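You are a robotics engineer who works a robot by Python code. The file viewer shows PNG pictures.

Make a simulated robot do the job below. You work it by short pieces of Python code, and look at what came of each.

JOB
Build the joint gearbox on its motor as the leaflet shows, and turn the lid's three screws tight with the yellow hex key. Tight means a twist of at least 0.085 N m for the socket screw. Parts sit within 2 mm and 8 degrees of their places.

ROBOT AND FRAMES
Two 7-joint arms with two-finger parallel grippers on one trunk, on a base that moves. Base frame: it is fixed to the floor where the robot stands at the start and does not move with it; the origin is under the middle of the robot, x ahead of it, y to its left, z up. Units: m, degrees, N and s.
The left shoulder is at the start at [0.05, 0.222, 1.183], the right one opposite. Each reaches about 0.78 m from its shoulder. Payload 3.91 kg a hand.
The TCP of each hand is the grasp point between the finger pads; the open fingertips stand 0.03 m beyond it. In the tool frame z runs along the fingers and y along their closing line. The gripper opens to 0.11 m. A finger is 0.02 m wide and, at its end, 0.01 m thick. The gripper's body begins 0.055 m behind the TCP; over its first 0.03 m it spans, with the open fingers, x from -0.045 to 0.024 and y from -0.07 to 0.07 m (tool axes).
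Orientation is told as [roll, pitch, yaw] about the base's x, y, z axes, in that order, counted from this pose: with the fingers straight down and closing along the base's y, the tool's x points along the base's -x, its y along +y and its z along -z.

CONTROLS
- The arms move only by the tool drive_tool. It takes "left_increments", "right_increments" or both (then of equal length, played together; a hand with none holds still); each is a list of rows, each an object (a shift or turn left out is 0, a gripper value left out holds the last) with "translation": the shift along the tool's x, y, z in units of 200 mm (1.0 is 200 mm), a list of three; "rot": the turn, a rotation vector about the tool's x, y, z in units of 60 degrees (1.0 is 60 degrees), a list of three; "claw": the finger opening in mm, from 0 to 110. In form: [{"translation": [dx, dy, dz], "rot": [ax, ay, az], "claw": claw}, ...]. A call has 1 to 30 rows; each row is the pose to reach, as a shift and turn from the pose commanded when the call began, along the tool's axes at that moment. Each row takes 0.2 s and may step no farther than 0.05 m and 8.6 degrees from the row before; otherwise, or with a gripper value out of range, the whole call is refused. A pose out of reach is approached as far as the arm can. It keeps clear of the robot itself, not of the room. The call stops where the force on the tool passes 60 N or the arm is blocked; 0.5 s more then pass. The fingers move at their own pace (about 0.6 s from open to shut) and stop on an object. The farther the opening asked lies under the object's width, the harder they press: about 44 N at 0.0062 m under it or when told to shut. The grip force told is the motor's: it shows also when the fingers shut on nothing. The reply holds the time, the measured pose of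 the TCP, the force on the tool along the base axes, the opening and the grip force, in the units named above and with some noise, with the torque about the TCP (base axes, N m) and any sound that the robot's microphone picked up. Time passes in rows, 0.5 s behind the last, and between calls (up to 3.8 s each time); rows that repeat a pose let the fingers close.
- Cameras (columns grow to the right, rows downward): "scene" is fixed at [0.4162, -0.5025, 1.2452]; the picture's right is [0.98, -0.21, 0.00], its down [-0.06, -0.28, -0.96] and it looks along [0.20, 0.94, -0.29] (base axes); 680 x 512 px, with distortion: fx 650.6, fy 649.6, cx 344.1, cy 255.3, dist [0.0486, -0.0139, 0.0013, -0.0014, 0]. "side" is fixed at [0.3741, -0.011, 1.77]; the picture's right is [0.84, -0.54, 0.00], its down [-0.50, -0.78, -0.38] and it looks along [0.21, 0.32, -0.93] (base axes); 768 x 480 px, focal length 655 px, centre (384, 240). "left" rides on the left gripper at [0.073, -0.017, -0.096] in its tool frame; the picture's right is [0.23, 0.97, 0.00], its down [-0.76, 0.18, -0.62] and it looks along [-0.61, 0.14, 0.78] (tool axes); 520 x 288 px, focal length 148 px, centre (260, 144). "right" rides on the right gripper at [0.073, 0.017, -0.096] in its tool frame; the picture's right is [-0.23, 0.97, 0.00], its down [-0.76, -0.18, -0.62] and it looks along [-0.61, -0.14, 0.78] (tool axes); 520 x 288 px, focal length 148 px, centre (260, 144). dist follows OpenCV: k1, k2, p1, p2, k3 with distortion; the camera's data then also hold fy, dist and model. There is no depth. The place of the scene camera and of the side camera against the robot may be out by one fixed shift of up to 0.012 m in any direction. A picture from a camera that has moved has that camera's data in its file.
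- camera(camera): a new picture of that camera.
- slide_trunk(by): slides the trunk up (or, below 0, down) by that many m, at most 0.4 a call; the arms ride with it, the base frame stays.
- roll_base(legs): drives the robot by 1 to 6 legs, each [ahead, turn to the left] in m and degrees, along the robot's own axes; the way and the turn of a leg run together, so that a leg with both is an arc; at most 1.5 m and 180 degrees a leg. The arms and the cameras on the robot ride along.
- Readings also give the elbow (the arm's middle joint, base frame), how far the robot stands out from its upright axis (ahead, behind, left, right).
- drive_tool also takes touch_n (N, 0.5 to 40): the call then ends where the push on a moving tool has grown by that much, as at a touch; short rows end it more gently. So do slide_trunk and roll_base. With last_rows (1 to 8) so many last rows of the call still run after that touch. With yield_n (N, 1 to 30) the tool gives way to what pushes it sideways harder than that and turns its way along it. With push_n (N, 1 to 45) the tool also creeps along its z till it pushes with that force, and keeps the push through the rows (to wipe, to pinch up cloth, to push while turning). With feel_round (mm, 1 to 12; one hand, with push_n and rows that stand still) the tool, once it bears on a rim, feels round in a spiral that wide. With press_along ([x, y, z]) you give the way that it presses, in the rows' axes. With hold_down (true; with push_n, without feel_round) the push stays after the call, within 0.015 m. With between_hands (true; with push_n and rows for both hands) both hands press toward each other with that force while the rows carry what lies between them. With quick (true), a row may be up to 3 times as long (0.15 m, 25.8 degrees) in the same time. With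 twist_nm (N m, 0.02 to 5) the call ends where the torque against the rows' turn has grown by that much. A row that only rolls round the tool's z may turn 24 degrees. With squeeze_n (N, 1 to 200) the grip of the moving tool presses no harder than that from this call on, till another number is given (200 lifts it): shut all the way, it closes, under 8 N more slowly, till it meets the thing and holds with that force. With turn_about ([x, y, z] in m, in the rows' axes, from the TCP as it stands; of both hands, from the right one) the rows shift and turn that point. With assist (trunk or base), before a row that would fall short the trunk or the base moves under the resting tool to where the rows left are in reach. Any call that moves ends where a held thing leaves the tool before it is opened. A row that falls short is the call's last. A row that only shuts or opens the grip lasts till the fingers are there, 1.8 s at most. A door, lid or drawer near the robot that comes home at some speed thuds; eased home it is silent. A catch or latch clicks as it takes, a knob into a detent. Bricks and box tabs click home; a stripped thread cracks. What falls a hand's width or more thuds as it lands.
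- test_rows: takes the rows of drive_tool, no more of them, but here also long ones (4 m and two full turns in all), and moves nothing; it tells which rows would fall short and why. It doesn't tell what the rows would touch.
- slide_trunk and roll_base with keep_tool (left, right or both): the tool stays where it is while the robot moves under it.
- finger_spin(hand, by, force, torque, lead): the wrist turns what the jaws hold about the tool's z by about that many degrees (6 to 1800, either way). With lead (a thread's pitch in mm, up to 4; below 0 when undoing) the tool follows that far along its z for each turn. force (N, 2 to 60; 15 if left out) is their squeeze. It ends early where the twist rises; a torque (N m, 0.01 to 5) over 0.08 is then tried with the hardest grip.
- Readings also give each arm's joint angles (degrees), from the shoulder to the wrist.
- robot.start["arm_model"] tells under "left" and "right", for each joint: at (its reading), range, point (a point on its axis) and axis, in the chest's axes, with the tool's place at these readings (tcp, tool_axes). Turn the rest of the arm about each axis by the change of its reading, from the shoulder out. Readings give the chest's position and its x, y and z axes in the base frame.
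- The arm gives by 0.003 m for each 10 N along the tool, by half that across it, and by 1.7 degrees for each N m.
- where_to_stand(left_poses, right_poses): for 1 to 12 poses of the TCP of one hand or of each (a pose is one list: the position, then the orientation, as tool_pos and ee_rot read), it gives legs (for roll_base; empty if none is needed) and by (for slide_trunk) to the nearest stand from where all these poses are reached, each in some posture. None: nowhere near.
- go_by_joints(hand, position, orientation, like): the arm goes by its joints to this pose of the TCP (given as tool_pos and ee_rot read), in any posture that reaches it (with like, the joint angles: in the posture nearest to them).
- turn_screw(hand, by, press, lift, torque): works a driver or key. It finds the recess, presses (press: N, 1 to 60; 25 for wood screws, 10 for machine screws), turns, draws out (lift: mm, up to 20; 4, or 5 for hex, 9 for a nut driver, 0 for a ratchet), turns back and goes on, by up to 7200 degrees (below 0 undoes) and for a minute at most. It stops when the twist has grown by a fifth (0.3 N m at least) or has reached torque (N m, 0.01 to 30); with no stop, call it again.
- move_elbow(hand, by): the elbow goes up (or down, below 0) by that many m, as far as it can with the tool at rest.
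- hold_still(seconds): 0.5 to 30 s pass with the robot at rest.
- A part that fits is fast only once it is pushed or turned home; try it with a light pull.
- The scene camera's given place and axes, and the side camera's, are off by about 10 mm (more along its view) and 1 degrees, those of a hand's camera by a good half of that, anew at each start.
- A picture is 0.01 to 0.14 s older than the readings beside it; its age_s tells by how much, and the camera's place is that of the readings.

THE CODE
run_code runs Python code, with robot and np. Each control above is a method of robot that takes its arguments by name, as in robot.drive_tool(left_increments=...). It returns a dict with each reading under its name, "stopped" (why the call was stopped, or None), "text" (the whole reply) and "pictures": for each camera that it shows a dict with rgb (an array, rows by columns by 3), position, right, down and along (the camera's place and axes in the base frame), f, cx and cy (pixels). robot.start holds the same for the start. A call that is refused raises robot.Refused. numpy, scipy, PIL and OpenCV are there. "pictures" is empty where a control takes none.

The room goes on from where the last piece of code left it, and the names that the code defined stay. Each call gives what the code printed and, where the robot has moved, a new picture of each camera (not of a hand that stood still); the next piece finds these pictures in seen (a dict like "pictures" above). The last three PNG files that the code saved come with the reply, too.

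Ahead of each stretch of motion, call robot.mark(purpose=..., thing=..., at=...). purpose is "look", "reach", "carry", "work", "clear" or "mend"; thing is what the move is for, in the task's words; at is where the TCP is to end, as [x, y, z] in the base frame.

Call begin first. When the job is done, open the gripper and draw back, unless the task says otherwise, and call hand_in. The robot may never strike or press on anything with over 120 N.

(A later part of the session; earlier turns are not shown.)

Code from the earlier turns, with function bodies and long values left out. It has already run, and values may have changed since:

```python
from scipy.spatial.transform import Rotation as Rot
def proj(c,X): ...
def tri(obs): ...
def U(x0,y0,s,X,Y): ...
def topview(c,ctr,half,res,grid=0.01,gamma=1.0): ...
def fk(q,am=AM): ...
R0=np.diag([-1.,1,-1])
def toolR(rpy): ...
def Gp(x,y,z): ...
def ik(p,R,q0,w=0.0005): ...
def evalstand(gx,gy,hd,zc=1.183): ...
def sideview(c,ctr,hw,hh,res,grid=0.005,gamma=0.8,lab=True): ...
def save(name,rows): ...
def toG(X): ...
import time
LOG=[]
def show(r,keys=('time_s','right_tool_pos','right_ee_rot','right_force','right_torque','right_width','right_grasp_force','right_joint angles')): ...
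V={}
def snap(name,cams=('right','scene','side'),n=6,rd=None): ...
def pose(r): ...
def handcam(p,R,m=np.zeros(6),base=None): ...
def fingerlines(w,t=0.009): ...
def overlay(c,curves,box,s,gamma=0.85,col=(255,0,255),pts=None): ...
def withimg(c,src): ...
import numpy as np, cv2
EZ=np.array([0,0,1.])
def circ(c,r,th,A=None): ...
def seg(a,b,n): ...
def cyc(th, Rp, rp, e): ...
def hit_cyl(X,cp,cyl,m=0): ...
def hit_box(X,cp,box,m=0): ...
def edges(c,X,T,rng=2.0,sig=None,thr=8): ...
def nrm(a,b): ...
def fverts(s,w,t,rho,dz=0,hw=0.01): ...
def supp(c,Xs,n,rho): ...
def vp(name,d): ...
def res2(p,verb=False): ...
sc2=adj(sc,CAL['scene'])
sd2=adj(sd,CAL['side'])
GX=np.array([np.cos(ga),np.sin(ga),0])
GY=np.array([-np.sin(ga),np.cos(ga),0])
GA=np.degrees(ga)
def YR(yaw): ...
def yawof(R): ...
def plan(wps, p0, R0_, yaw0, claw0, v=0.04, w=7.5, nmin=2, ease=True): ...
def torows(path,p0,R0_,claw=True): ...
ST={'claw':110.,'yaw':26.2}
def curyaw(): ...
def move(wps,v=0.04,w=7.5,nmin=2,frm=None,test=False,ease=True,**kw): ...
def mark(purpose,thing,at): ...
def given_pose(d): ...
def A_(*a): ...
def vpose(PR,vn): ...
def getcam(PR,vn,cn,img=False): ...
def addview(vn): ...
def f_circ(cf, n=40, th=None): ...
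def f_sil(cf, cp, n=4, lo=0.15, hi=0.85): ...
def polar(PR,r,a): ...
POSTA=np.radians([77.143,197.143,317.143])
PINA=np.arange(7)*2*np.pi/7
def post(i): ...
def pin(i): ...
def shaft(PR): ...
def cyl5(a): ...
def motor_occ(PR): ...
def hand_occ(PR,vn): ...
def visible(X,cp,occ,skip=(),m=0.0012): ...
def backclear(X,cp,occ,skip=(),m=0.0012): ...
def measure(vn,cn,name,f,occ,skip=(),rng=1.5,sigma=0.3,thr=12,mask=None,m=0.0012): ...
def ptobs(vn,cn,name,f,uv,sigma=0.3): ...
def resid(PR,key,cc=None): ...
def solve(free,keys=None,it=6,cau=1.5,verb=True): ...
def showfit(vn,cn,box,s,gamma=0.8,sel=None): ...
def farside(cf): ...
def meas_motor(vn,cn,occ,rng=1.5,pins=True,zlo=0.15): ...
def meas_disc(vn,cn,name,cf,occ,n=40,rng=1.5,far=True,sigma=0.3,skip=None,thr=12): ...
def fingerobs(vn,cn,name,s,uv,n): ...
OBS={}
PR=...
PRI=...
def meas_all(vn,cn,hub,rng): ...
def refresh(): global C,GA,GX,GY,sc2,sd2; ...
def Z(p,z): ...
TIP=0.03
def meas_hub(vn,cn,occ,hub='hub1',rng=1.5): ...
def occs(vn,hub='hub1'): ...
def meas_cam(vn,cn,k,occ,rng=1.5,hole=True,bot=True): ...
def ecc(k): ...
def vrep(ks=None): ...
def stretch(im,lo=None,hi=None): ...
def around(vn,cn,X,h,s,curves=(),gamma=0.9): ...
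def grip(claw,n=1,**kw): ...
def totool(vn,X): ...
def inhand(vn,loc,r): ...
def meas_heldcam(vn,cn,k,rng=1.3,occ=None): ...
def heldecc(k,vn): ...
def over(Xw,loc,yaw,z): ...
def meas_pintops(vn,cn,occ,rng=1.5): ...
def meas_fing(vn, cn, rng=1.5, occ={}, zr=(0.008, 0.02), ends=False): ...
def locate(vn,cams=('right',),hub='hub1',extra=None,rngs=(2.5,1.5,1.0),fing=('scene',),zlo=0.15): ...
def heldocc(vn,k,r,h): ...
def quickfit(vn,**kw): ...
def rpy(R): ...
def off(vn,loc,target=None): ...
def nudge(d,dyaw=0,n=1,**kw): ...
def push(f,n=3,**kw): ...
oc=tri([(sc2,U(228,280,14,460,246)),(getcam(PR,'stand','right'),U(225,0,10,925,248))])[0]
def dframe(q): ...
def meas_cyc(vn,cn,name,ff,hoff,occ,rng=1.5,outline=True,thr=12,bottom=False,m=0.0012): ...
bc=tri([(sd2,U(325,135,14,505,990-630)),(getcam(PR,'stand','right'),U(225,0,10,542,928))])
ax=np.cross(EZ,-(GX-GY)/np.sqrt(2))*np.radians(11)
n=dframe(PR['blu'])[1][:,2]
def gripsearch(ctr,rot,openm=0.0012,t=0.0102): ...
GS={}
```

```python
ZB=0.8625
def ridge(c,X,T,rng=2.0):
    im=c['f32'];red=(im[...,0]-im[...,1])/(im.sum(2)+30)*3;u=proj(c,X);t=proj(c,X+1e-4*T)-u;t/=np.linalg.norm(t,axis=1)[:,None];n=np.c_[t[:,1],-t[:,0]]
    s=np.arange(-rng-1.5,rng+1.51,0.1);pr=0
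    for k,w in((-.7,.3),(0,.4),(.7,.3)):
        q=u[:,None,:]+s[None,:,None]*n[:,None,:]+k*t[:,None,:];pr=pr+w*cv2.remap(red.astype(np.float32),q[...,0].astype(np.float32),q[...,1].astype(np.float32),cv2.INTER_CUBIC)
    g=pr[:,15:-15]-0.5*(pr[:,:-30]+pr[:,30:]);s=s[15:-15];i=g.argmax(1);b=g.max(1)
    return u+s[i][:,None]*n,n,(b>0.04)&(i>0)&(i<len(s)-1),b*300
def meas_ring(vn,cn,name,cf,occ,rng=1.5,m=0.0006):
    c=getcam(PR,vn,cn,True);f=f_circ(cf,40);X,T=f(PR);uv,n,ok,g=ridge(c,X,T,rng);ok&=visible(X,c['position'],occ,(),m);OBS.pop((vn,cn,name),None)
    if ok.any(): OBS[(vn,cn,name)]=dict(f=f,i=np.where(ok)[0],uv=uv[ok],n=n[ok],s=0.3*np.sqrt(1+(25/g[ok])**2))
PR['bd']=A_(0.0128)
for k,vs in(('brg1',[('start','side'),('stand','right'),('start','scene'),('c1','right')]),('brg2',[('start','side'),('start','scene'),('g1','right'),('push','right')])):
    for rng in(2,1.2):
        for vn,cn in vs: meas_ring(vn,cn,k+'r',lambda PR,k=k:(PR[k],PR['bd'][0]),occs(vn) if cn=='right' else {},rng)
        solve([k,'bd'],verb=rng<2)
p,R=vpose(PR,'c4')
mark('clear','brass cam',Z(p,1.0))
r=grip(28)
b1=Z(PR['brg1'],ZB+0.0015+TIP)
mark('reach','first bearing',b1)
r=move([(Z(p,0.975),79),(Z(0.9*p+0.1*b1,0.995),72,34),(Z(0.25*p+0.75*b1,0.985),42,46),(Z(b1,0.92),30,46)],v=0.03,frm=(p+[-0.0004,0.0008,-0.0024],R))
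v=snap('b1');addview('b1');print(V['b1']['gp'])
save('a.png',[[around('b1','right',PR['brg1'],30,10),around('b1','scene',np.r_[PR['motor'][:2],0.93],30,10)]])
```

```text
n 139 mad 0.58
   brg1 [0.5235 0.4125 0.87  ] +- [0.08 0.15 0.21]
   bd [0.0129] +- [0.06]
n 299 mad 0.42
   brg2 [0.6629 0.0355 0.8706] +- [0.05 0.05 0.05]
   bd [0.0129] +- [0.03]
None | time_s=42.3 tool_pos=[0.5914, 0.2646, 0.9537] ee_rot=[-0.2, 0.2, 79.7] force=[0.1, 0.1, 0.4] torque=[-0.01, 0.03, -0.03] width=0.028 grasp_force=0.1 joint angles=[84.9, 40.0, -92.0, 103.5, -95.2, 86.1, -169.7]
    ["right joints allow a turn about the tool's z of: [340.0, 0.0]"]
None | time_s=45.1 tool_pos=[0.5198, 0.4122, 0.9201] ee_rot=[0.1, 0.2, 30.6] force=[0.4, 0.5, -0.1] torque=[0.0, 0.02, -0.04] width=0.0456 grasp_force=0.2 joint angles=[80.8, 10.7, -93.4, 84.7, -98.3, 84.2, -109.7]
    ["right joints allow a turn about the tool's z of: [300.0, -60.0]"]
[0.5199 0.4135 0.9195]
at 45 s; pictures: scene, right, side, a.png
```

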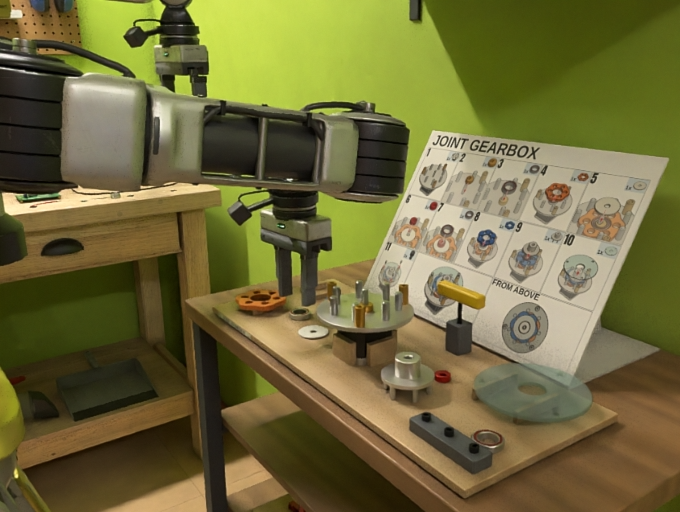

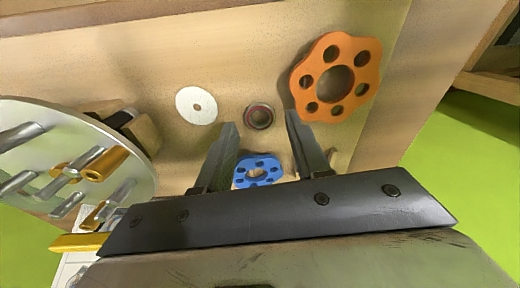

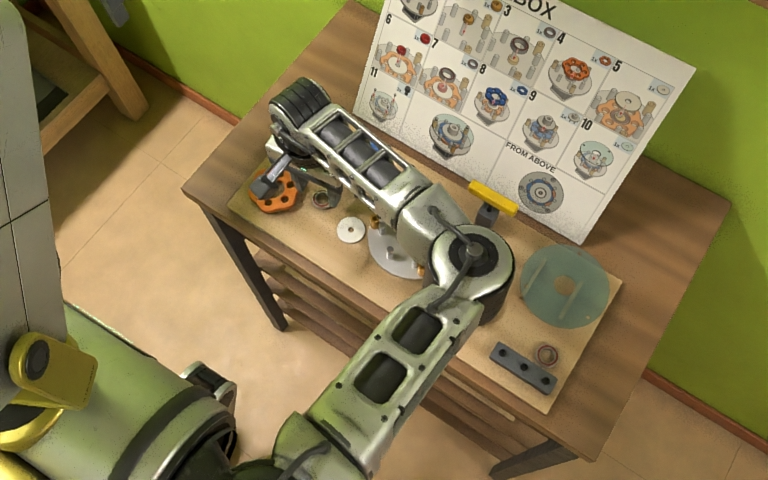

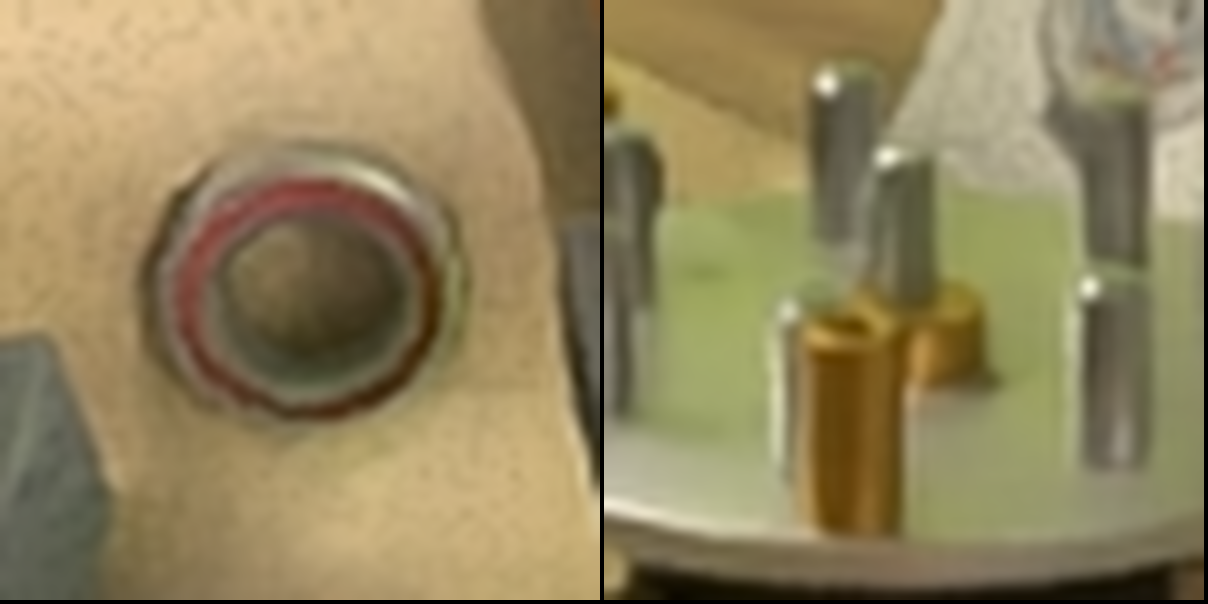

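```python
def meas_left(vn,rng,org=True,blu=True,wash=True,brg=True,extra={}):
    occ=occs(vn);occ.update(extra)
    if org: meas_cyc(vn,'right','org',lambda PR:dframe(PR['org']),30,occ,rng)
    if blu: meas_cyc(vn,'right','blu',lambda PR:dframe(PR['blu']),0,occ,rng)
    if wash: meas_disc(vn,'right','washer',lambda PR:(PR['washer'][:3],PR['washer'][3]),occ,far=False,rng=rng)
    if brg: meas_ring(vn,'right','brg1r',lambda PR:(PR['brg1'],PR['bd'][0]),occ,rng)
for rng in(2.5,1.5,1.0):
    meas_left('b1',rng);meas_fing('b1','scene',rng,motor_occ(PR));solve(['v_b1'],verb=False)
meas_motor('b1','right',occs('b1'),2.0);meas_pintops('b1','right',occs('b1'),2.0)
t0=time.time();solve(list(PR),verb=False);refresh();print(time.time()-t0)
for k in('m','df','fing','motor','plate','post','pin','camd','brg1','washer','org','dd'): print(k,PR[k])
vrep(['c1','c2','c3','c4','b1'])
p,R=vpose(PR,'b1');print(totool('b1',PR['brg1']),rpy(R))
b1=Z(PR['brg1'],PR['brg1'][2]-0.0072+0.0015+TIP);print(b1)
r=move([(Z(b1,0.906),30.3),(b1,30.3)],v=0.009,frm=(p,R))
r=grip(20)
v=snap('b1g');addview('b1g')
save('a.png',[[showfit('b1','right',(60,20,400,200),4)],[around('b1g','right',PR['brg1'],30,10)]])
```

```text
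10.827081203460693
m [-0.0023  0.0005  0.0043 -0.0012  0.0044 -0.0049]
df [0.0009]
fing [0.0008 0.0105 0.0096]
motor [ 0.591   0.2675 -1.1681]
plate [0.9242 0.0626 0.0056]
post [0.0548 0.0064 0.9487 0.003 ]
pin [0.0427 0.0048 0.9477]
camd [0.0097 0.004  0.87   0.0068]
brg1 [0.5234 0.4122 0.8703]
washer [0.5337 0.3462 0.8648 0.0213]
org [ 0.469   0.4627  0.8784 -0.8634  0.001  -0.0012]
dd [0.0429 0.0057 0.0024 0.0254 0.0057 0.0161 0.0072]
c1 fit-reading [-0.48 -0.17 -1.05] fit-given [ 1.16 -0.51  0.31] rot [ 0.01 -0.09 -0.  ]
c2 fit-reading [ 0.37  0.24 -1.27] fit-given [ 1.57  0.13 -0.8 ] rot [-0.05  0.    0.03]
c3 fit-reading [0.18 0.15 0.02] fit-given [1.12 0.81 0.43] rot [-0.04 -0.05  0.03]
c4 fit-reading [-0.2  -1.39 -0.2 ] fit-given [0.66 0.24 0.89] rot [ 0.03  0.05 -0.09]
b1 fit-reading [-0.15 -0.09 -1.17] fit-given [-0.28 -1.36 -0.58] rot [ 0.04 -0.04 -0.02]
[-0.0035 -0.0019  0.0487] [ 0.04  0.24 30.61]
[0.5234 0.4122 0.8946]
None | time_s=46.1 tool_pos=[0.5249, 0.4142, 0.8977] ee_rot=[0.1, 0.3, 30.7] force=[-0.3, 0.2, 0.4] torque=[-0.02, 0.01, -0.01] width=0.0456 grasp_force=0.1 joint angles=[78.8, 10.1, -94.7, 82.5, -99.9, 82.0, -111.0]
    ["right joints allow a turn about the tool's z of: [300.0, -60.0]"]
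None | time_s=46.7 tool_pos=[0.5239, 0.4133, 0.8971] ee_rot=[0.5, -0.1, 30.7] force=[-0.5, -1.0, 0.3] torque=[0.03, -0.03, -0.02] width=0.0304 grasp_force=43.5 joint angles=[78.8, 10.6, -94.7, 83.1, -100.2, 81.6, -110.8]
    ["right joints allow a turn about the tool's z of: [300.0, -60.0]"]
at 47 s; pictures: scene, right, side, a.png
```

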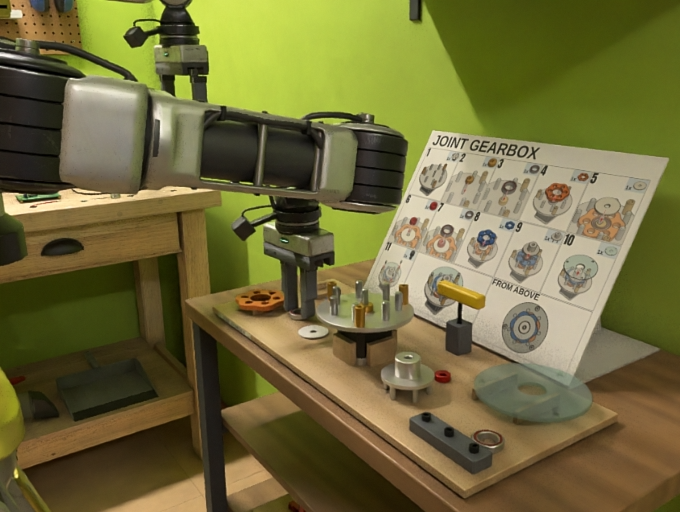

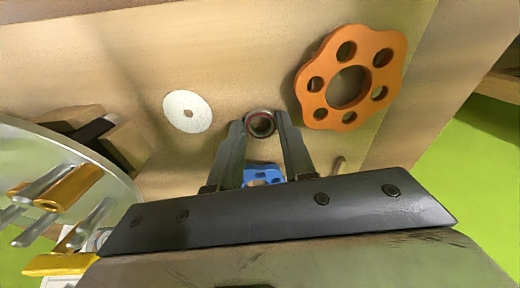

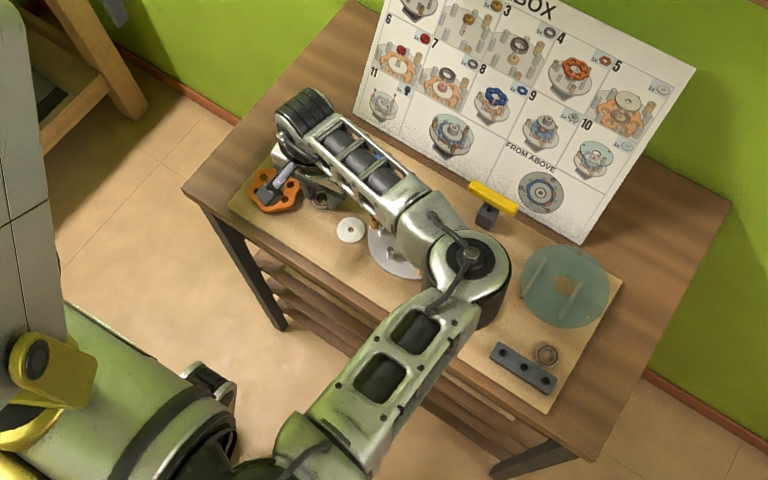

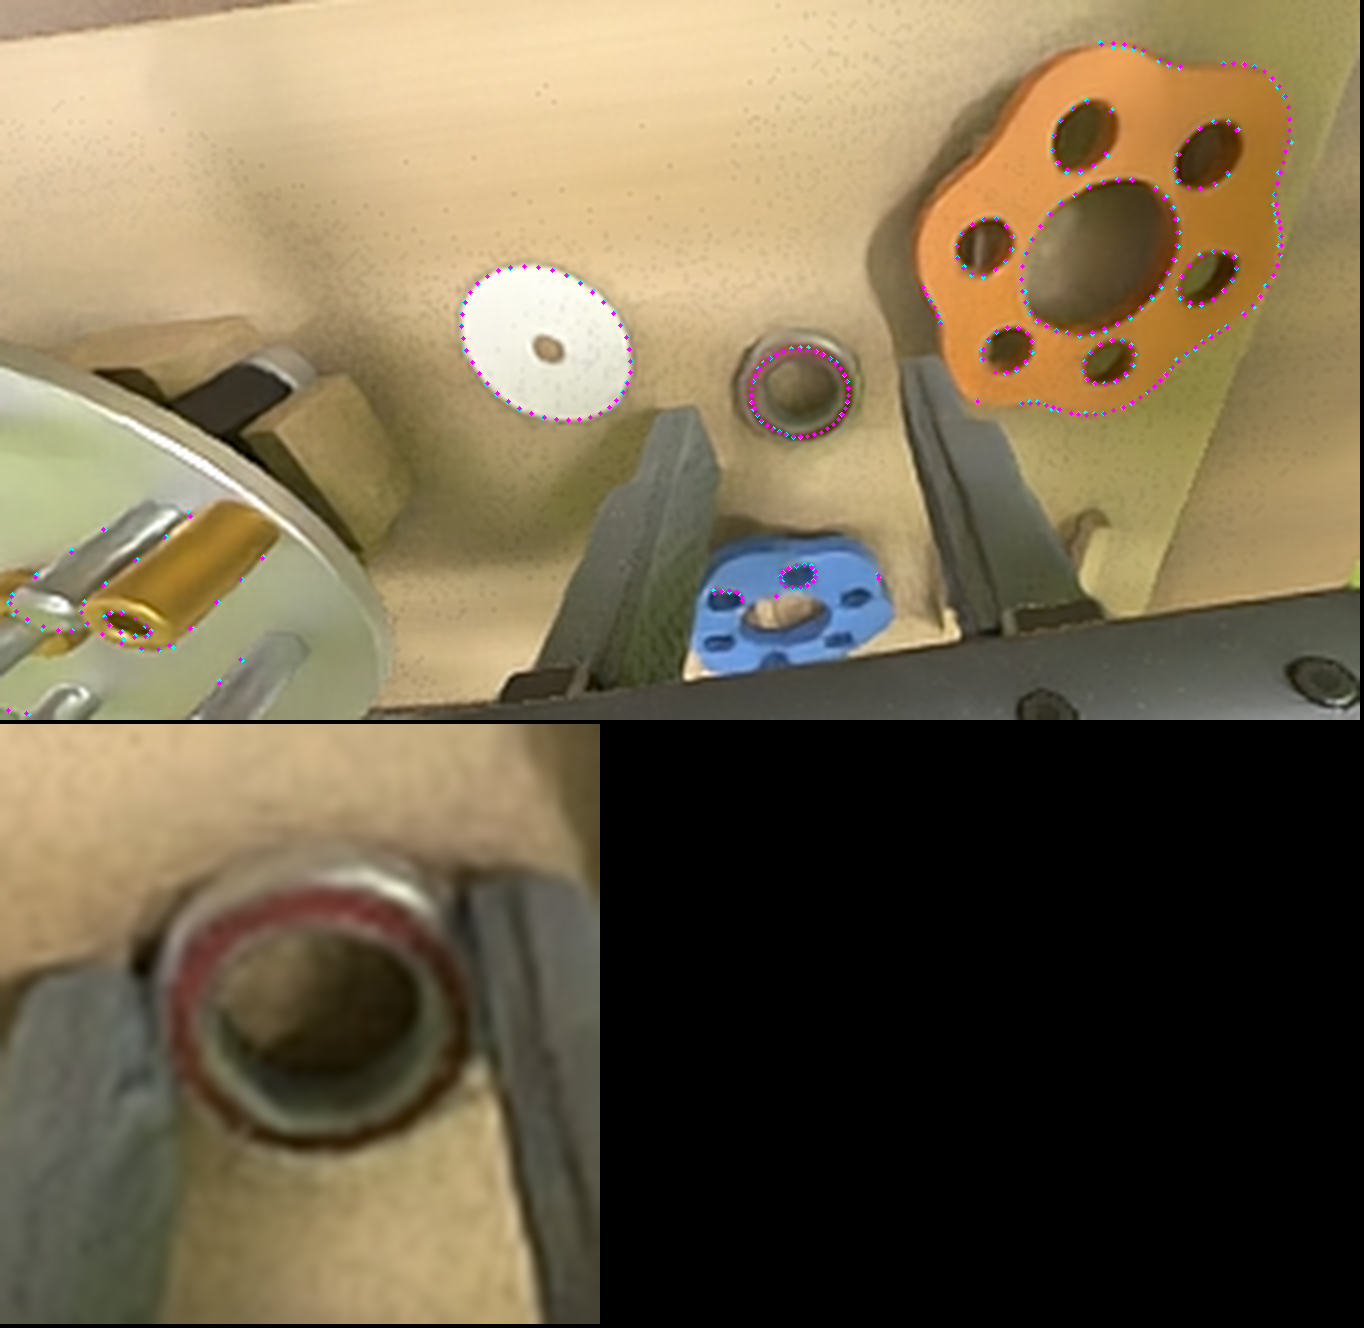

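```python
for rng in(2.5,1.5,1.0):
    meas_left('b1g',rng,brg=False);meas_fing('b1g','scene',rng,motor_occ(PR));solve(['v_b1g'],verb=False)
vrep(['b1g']);p,R=vpose(PR,'b1g');print(p,rpy(R))
a=totool('b1g',PR['brg1']);print(a)
def meas_heldbrg(vn,cn,k,rng=1.5): meas_ring(vn,cn,k+'r',inhand(vn,lambda PR:PR[k][:3],lambda PR:PR['bd'][0]),hand_occ(PR,vn),rng,0.0)
PR['hb1']=A_(a[0],0,a[2]);PRI['hb1']=(PR['hb1'].copy(),A_(.002,.0006,.0004))
for rng in(2,1.2): meas_heldbrg('b1g','right','hb1',rng);solve(['hb1'],verb=rng<2)
E=0.00235
camc=np.r_[PR['motor'][:2],0]+E*GX
t=over(camc,PR['hb1'],-15,PR['shaft'][1]+0.004+PR['hb1'][2]+0.0072)
mark('carry','first bearing',t)
r=move([(Z(p,0.93),29),(Z(0.8*p+0.2*t,0.99),18),(Z(0.15*p+0.85*t,1.0),-8),(t,-15)],v=0.03,frm=(p,R));print(t)
p,R=quickfit('b2',extra=heldocc('b2','hb1',0.0158,0.0072))
for rng in(1.5,1.0): meas_heldbrg('b2','right','hb1',rng)
solve(['hb1']);off('b2',PR['hb1']+[0,0,0.0072],camc)
save('a.png',[[showfit('b2','right',(195,30,345,165),8)]])
```

```text
b1g fit-reading [-0.59 -0.87  0.41] fit-given [ 0.93 -1.5  -0.23] rot [-0.01  0.01  0.03]
[0.5233 0.4124 0.8975] [ 0.52 -0.05 30.77]
[ 0.0001 -0.0005  0.0273]
n 40 mad 0.32
   hb1 [-0.0002 -0.0001  0.027 ] +- [0.19 0.08 0.3 ]
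None | time_s=49.1 tool_pos=[0.5895, 0.2653, 0.9851] ee_rot=[-0.4, -0.1, -15.2] force=[0.5, 0.3, 0.0] torque=[-0.01, -0.01, 0.0] width=0.0304 grasp_force=43.6 joint angles=[85.8, 40.1, -87.4, 104.3, -93.2, 91.0, -74.5]
    ["right joints allow a turn about the tool's z of: [240.0, -90.0]"]
[0.5918 0.2655 0.9886]
b2 fit-reading [ 0.1  -0.36 -0.12] fit-given [-1.06 -0.86  0.69] rot [ 0.09 -0.03  0.01]
n 80 mad 0.31
   hb1 [-0.0001 -0.0001  0.0269] +- [0.15 0.06 0.25]
offset G (mm) -0.22 -2.22 z 0.9509 rpy [ -0.2   -0.17 -15.2 ]
at 49 s; pictures: scene, right, side, a.png
```

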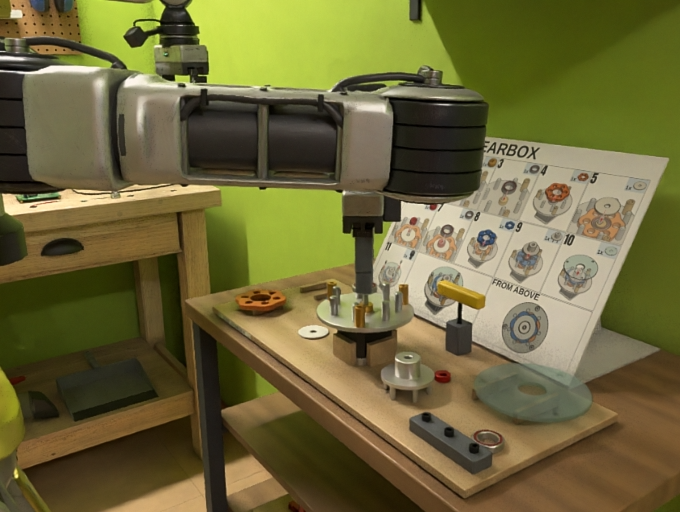

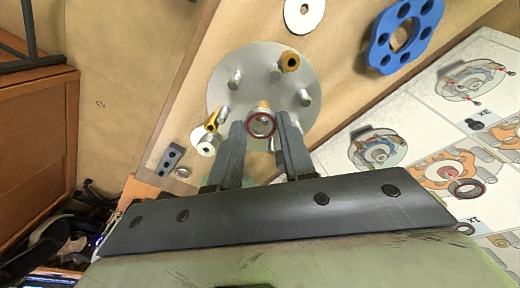

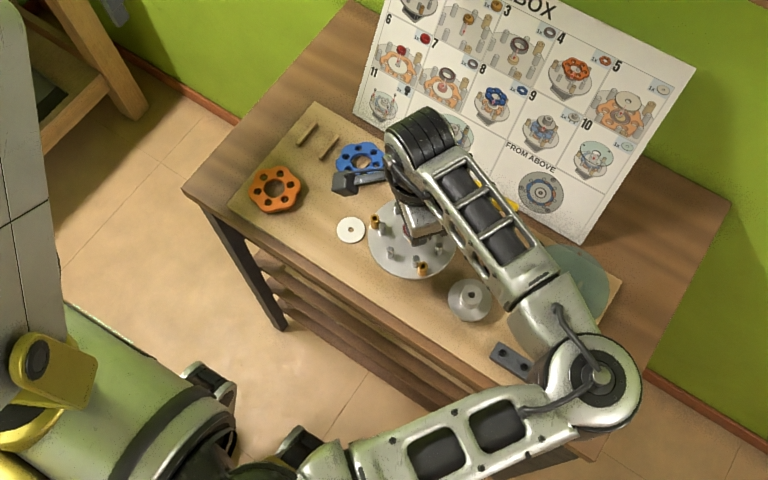

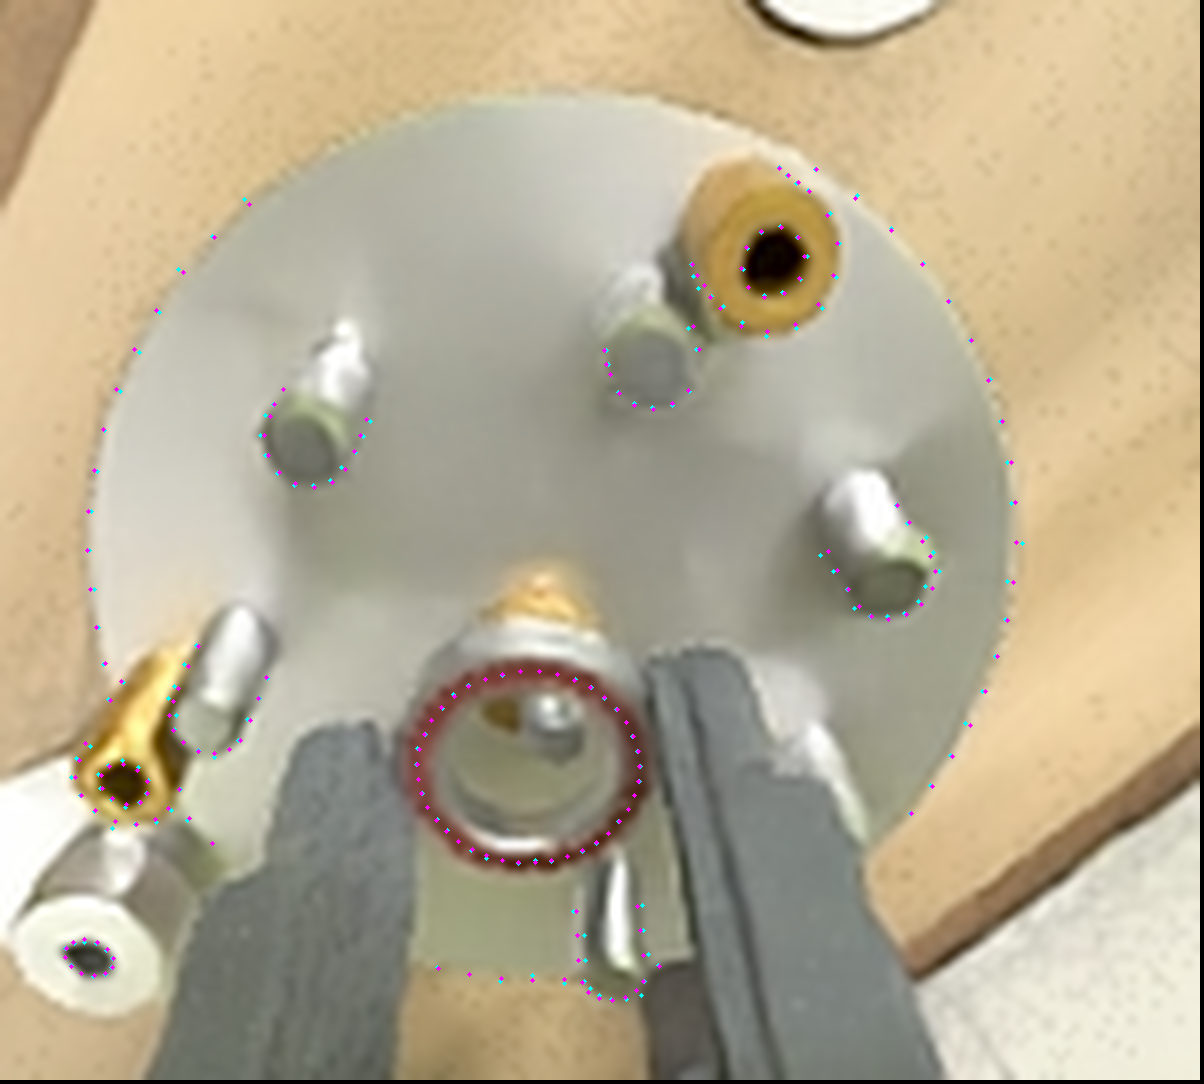

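```python
ZP=PR['plate'][0];camc=np.r_[PR['motor'][:2],0]+E*GX-0.0002*GY
def align(vn,loc,target,z,dyaw=0,v=0.008,level=True):
    p,R=vpose(PR,vn);y=curyaw()+dyaw;y=yawof(R)+360*round((y-dyaw-yawof(R))/360)+dyaw
    t=over(target,loc,y,z+loc[2]);return move([(t,y)],v=v,frm=(p,R))
lb=PR['hb1']+[0,0,0.0072]
r=align('b2',lb,camc,ZP+0.0072+0.003)
p,R=quickfit('b3',extra=heldocc('b3','hb1',0.0158,0.0072));d=off('b3',lb,camc)
if np.hypot(*d[:2])<0.0009:
    mark('work','first bearing',Z(p,ZP+lb[2]))
    r=push(6,n=5)
    p,R=quickfit('b4',extra=heldocc('b4','hb1',0.0158,0.0072));d=off('b4',lb,camc)
save('a.png',[[around(list(V)[-1],'right',p+R@[0,0,0.03],24,14),around(list(V)[-1],'scene',p+R@[0,0,0.025],25,13)]])
```

```text
None | time_s=50.2 tool_pos=[0.5926, 0.2667, 0.9698] ee_rot=[0.1, -0.1, -15.1] force=[-0.3, 0.6, -0.5] torque=[0.0, 0.01, -0.03] width=0.0304 grasp_force=43.3 joint angles=[84.4, 40.1, -89.1, 103.7, -94.9, 88.3, -75.1]
    ["right joints allow a turn about the tool's z of: [250.0, -90.0]"]
b3 fit-reading [-0.22 -0.75  0.09] fit-given [-0.19 -0.63 -0.03] rot [ 0.06 -0.1   0.01]
offset G (mm) -0.21 1.05 z 0.9358 rpy [  0.1   -0.18 -15.06]
at 50 s; pictures: scene, right, side, a.png
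```

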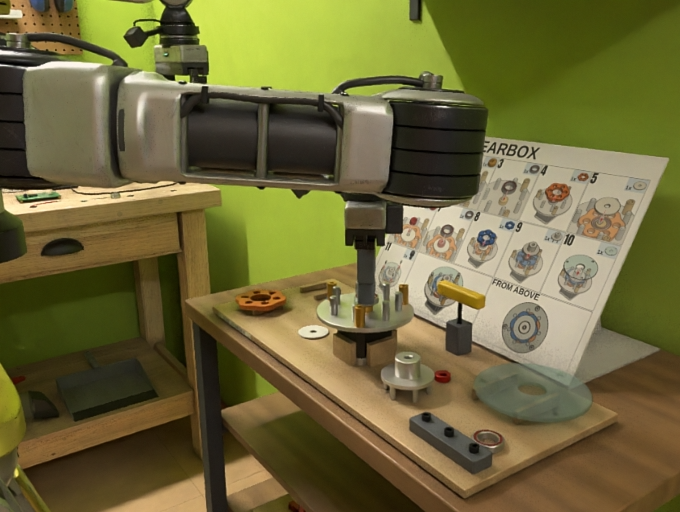

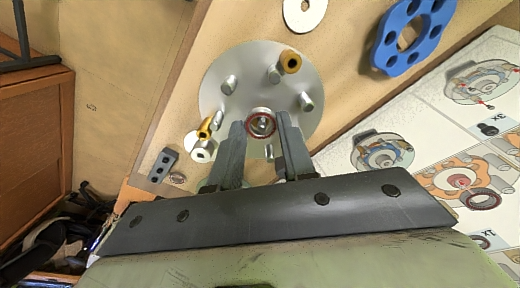

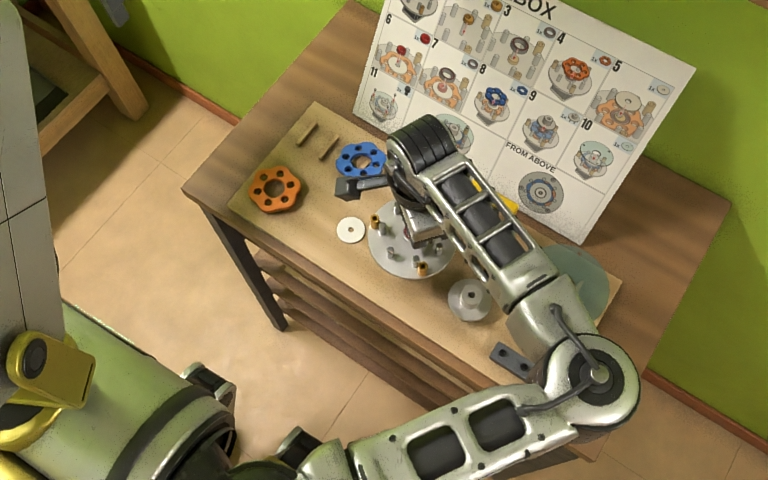

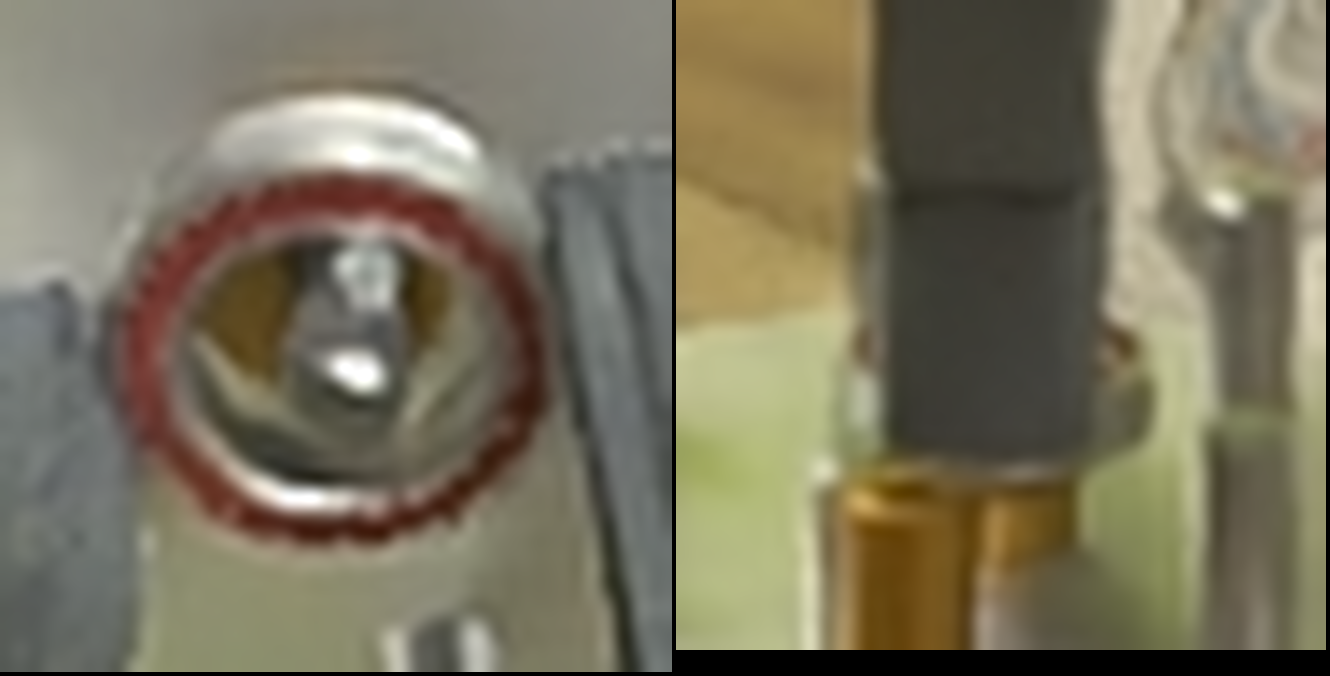

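```python
def pushin(d,f,n=5,dyaw=0,**kw):
    p,R=pose(LOG[-1]);rows=[{'translation':(R.T@np.array([d[0],d[1],0])/0.2).tolist(),'rot':[0,0,-dyaw/60]}]*n
    r=robot.drive_tool(right_increments=rows,push_n=f,**kw);LOG.append(r);ST['yaw']+=dyaw;show(r);return r
mark('work','first bearing',Z(p,ZP+lb[2]))
r=pushin(-0.65*d,6)
p,R=quickfit('b4',extra=heldocc('b4','hb1',0.0158,0.0072));d=off('b4',lb,camc)
save('a.png',[[around('b4','right',p+R@[0,0,0.03],24,14),around('b4','scene',p+R@[0,0,0.025],25,13)]])
```

```text
None | time_s=51.4 tool_pos=[0.5916, 0.2654, 0.9582] ee_rot=[0.1, -0.1, -15.1] force=[0.6, -0.3, 4.8] torque=[-0.06, 0.0, -0.01] width=0.0304 grasp_force=43.4 joint angles=[83.3, 40.0, -89.7, 103.5, -96.1, 87.2, -75.1]
    ["right joints allow a turn about the tool's z of: [250.0, -90.0]"]
b4 fit-reading [-0.03  0.37  0.78] fit-given [-0.38 -1.   -0.07] rot [-0.01 -0.06 -0.05]
offset G (mm) -0.31 0.27 z 0.9249 rpy [  0.08  -0.27 -15.16]
at 51 s; pictures: scene, right, side, a.png
```

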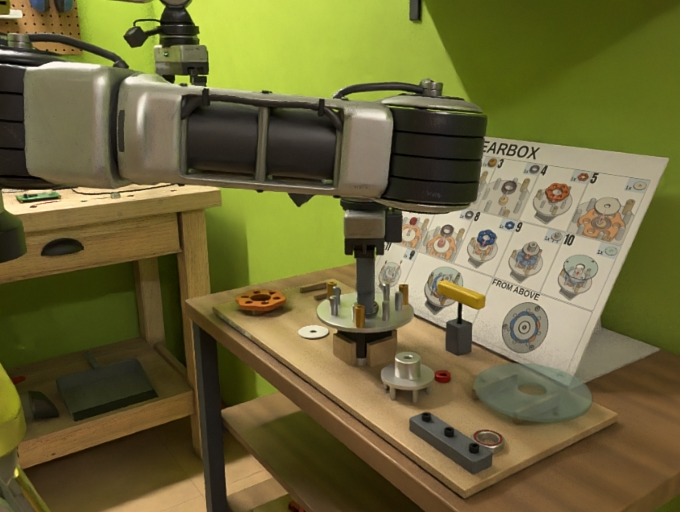

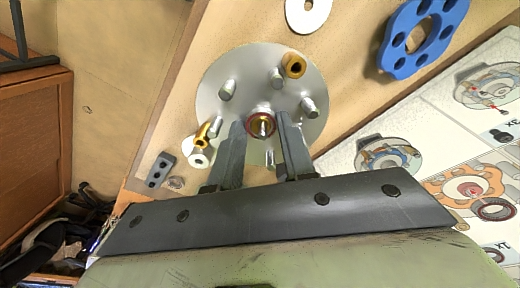

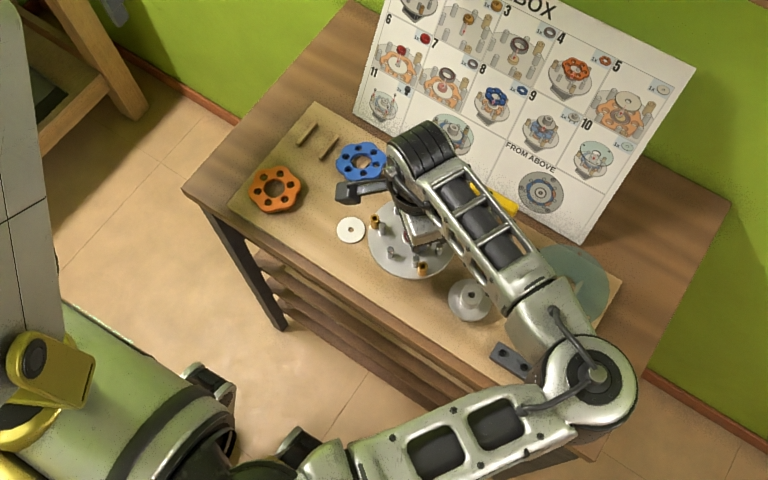

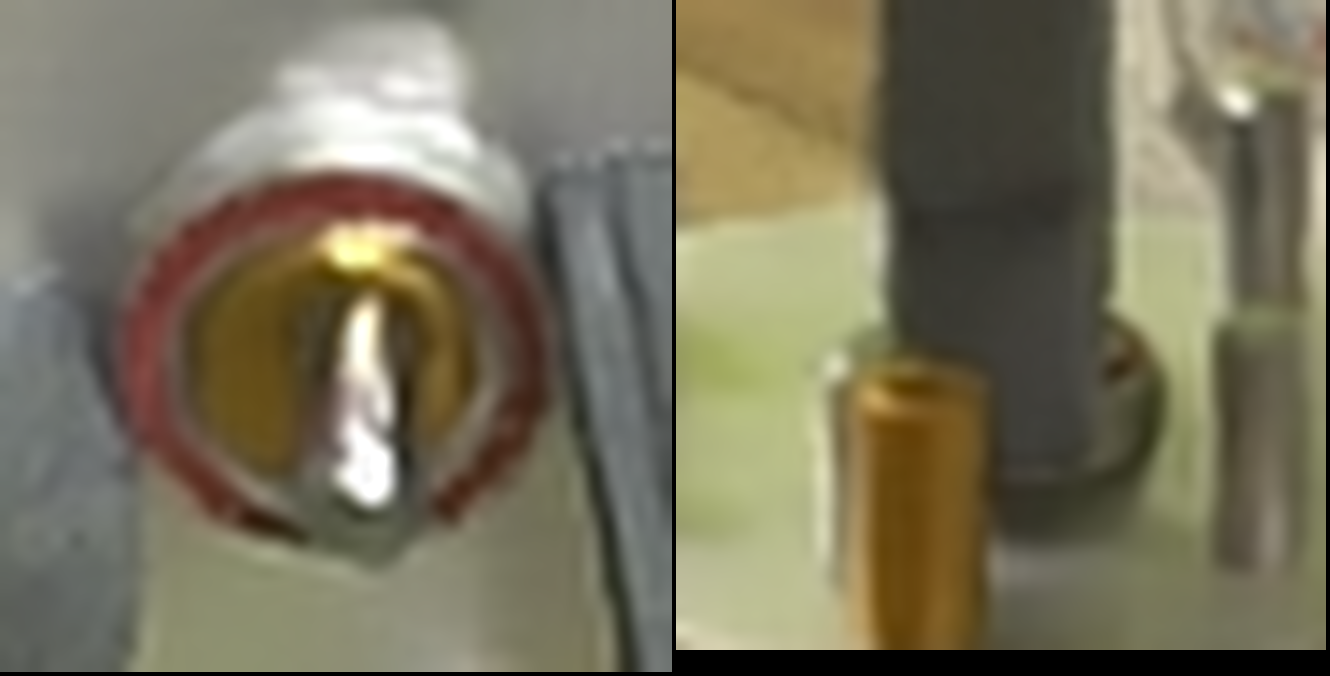

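```python
o_=gripsearch(A_(0.00235,0),0,openm=0.003,t=0.0105)
for ph in range(113,122):
    s=o_[(o_[:,0]==ph)&(o_[:,1]<0)&(o_[:,1]>-15)];print(s[s[:,2].argmax()].round(1))
p,R=vpose(PR,'b4')
mark('clear','first bearing',Z(p,1.0))
r=grip(39)
PH=117;yo=np.degrees(PR['org'][3])+PH-90;print(yo)
og=over(PR['org'],[-0.0108,0],yo,PR['org'][2]-0.0072+0.0015+TIP)
mark('reach','orange disc',og)
r=move([(Z(p,0.978),-15),(Z(0.9*p+0.1*og,0.998),-16,45),(Z(0.2*p+0.8*og,0.985),yo,90),(Z(og,0.925),yo,90)],v=0.03,frm=(p-[0,0,0.001],R));print(og)
v=snap('o1');addview('o1')
for rng in(2.5,1.5,1.0):
    meas_left('o1',rng,brg=False);meas_fing('o1','scene',rng,motor_occ(PR));solve(['v_o1'],verb=False)
vrep(['o1']);p,R=vpose(PR,'o1');print(p,rpy(R),totool('o1',PR['org'][:3]))
save('a.png',[[showfit('o1','right',(150,20,450,190),4)],[around('o1','scene',np.r_[PR['motor'][:2],0.93],30,10)]])
```

```text
[113.   -9.5   2.2  21.    9.8   2.8  73.6  -2.2  -5.4]
[114.   -9.5   2.9   3.2  -1.5   2.3  73.6  -2.1 -11.3]
[115.   -9.    3.2   2.6  -1.7   1.5  73.6  -2.  -11.3]
[116.   -8.5   3.    2.2  -2.    0.6  73.7  -1.8 -11.3]
[117.   -8.5   2.3   1.7  -1.7   0.1  73.7  -1.7 -11.4]
[118.   -9.    1.6   1.1  -0.9   0.3  73.7  -1.5 -11.4]
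[119.   -9.    1.    0.6  -0.6  -0.   73.8  -1.3 -11.4]
[120.   -9.    0.3   0.1  -0.3  -0.3  73.8  -1.2 -11.4]
[121.   -9.   -0.3   0.6  -0.   -0.6  73.8  -1.  -11.4]
None | time_s=52.4 tool_pos=[0.5915, 0.2655, 0.9582] ee_rot=[0.1, -0.1, -15.1] force=[0.6, 0.2, -0.5] torque=[0.02, -0.02, -0.02] width=0.0393 grasp_force=0.1 joint angles=[83.3, 40.0, -89.7, 103.5, -96.1, 87.3, -75.1]
    ["right joints allow a turn about the tool's z of: [250.0, -90.0]"]
-22.471529944465516
None | time_s=55.3 tool_pos=[0.4591, 0.4665, 0.924] ee_rot=[-0.4, 0.2, -22.4] force=[-0.1, 0.2, 0.5] torque=[0.01, 0.03, -0.02] width=0.0892 grasp_force=0.1 joint angles=[80.0, -2.2, -93.1, 78.2, -98.9, 85.4, -50.3]
    ["right joints allow a turn about the tool's z of: [240.0, -120.0]"]
[0.4591 0.4668 0.9027]
o1 fit-reading [-0.2  -0.34 -0.37] fit-given [ 0.08 -1.62 -0.41] rot [-0.02 -0.02  0.08]
[0.4589 0.4662 0.9236] [ -0.22   0.15 -22.42] [-0.0108  0.0008  0.0452]
at 55 s; pictures: scene, right, side, a.png
```

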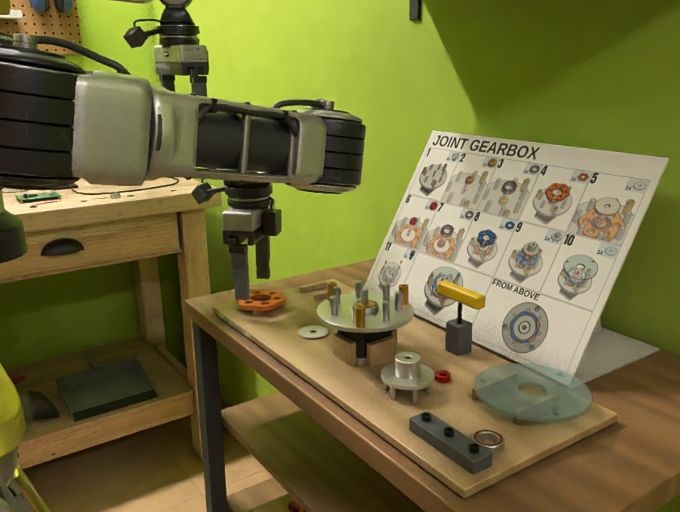

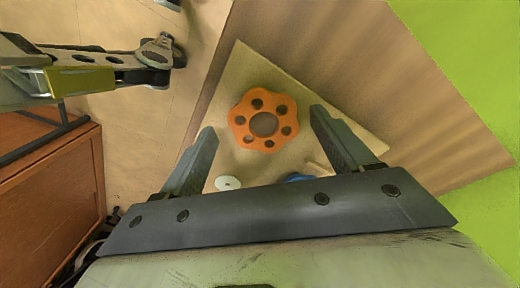

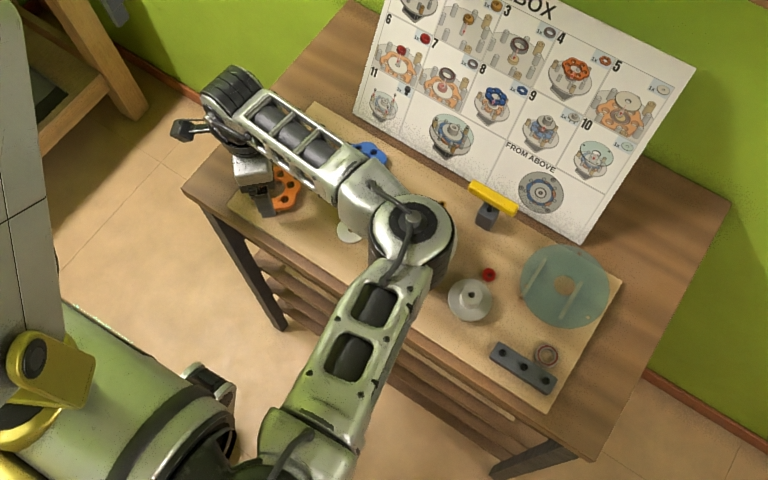

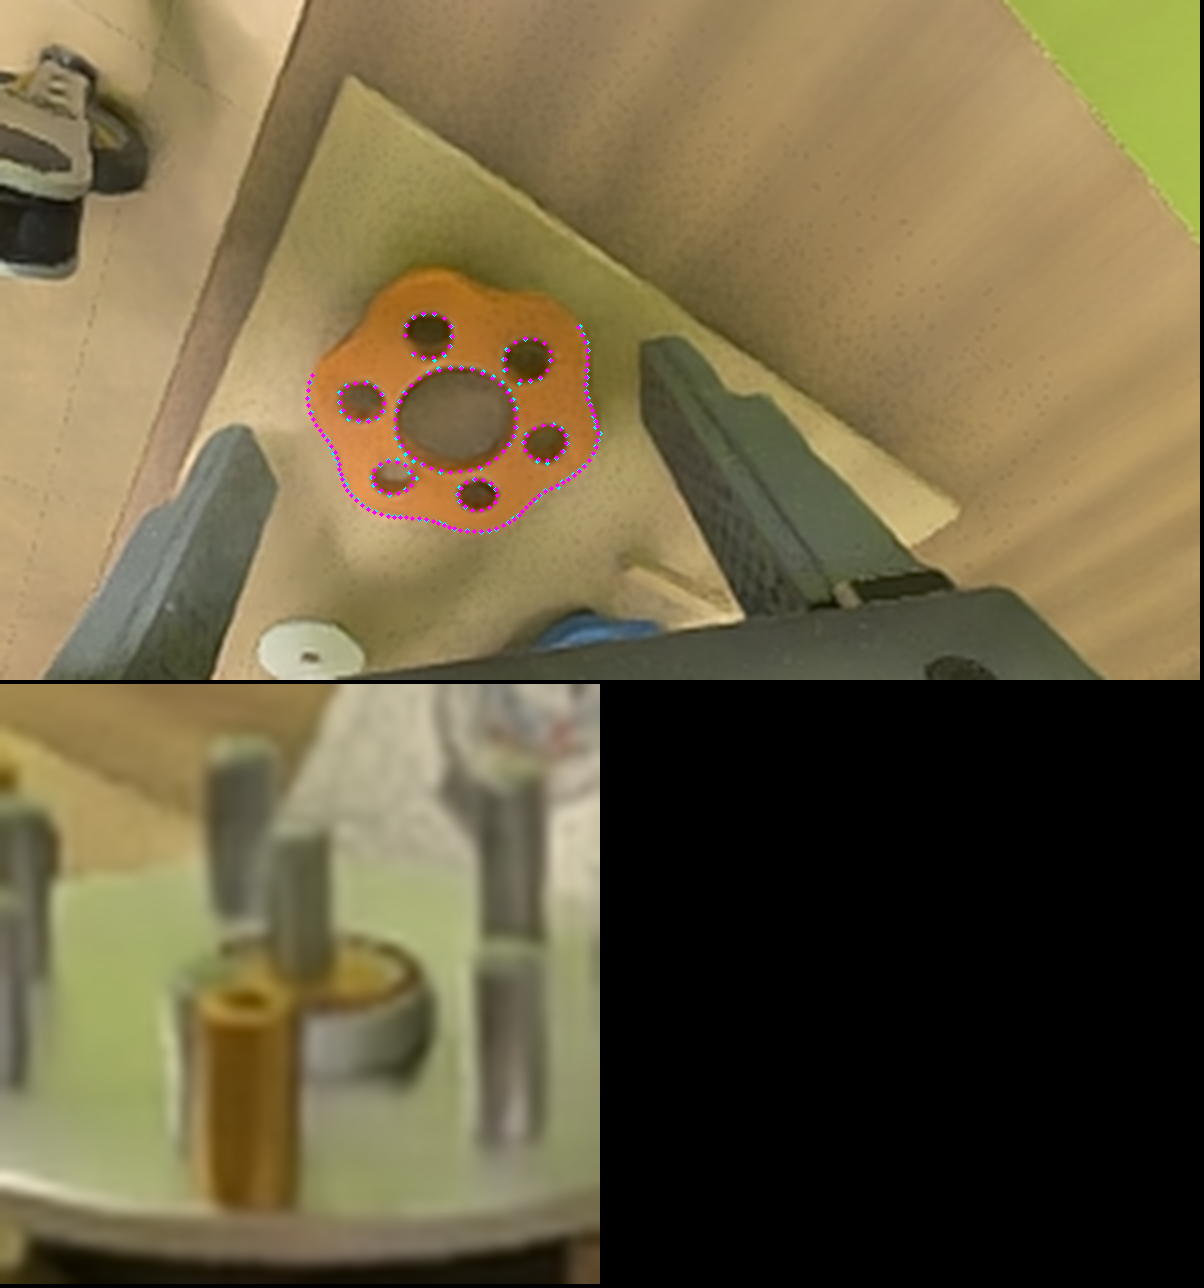

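```python
yo=np.degrees(PR['org'][3])+115-90
og=over(PR['org'],[-0.0110,0],yo,PR['org'][2]-0.0072+0.0008+TIP)
r=move([(Z(og,0.912),yo,86),(og,yo,84)],v=0.008,frm=(p+[0,0.0002,0.0005],R));print(og)
r=grip(64)
v=snap('og');addview('og')
def hframe(vn,k):
    def ff(PR):
        p,R=vpose(PR,vn);q=PR[k];return p+R@q[:3],R@R0@Rot.from_rotvec([q[4],q[5],0]).as_matrix()@Rot.from_euler('z',q[3]).as_matrix()
    return ff
for rng in(2.5,1.5): meas_left('og',rng,brg=False,org=False);meas_fing('og','scene',rng,motor_occ(PR));solve(['v_og'],verb=False)
p,R=vpose(PR,'og');a=totool('og',PR['org'][:3]);print(a,p,rpy(R))
PR['ho']=np.r_[a,PR['org'][3]-np.radians(yawof(R)),0,0];PRI['ho']=(PR['ho'].copy(),A_(.003,.003,.002,.1,.03,.03));print(np.degrees(PR['ho'][3]))
for rng in(2.5,1.5,1.0): meas_cyc('og','right','ho',hframe('og','ho'),30,hand_occ(PR,'og'),rng);solve(['ho'],verb=rng==1)
print(np.degrees(PR['ho'][3:]))
save('a.png',[[showfit('og','right',(190,60,340,180),8)]])
```

```text
None | time_s=56.5 tool_pos=[0.4602, 0.4676, 0.9012] ee_rot=[0.1, 0.3, -24.5] force=[0.2, 0.2, -1.0] torque=[0.01, 0.01, -0.03] width=0.0847 grasp_force=0.1 joint angles=[77.9, -2.4, -94.7, 77.1, -100.8, 83.0, -48.6]
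    ["right joints allow a turn about the tool's z of: [240.0, -120.0]"]
[0.459  0.4672 0.902 ]
None | time_s=57.4 tool_pos=[0.459, 0.467, 0.9014] ee_rot=[0.1, 0.3, -24.5] force=[-0.2, 0.6, 0.6] torque=[-0.01, 0.0, -0.01] width=0.0717 grasp_force=43.3 joint angles=[77.9, -2.4, -94.6, 77.2, -100.8, 83.1, -48.6]
    ["right joints allow a turn about the tool's z of: [240.0, -120.0]"]
[-0.0119 -0.0003  0.0239] [0.4584 0.4678 0.9023] [  0.08   0.24 -24.6 ]
-24.87559565492769
n 177 mad 0.54
   ho [-0.0106  0.001   0.0224 -0.4349  0.0076 -0.0056] +- [0.18 0.07 0.26 2.96 4.33 4.81]
[-24.9192   0.4384  -0.3187]
at 57 s; pictures: scene, right, side, a.png
```

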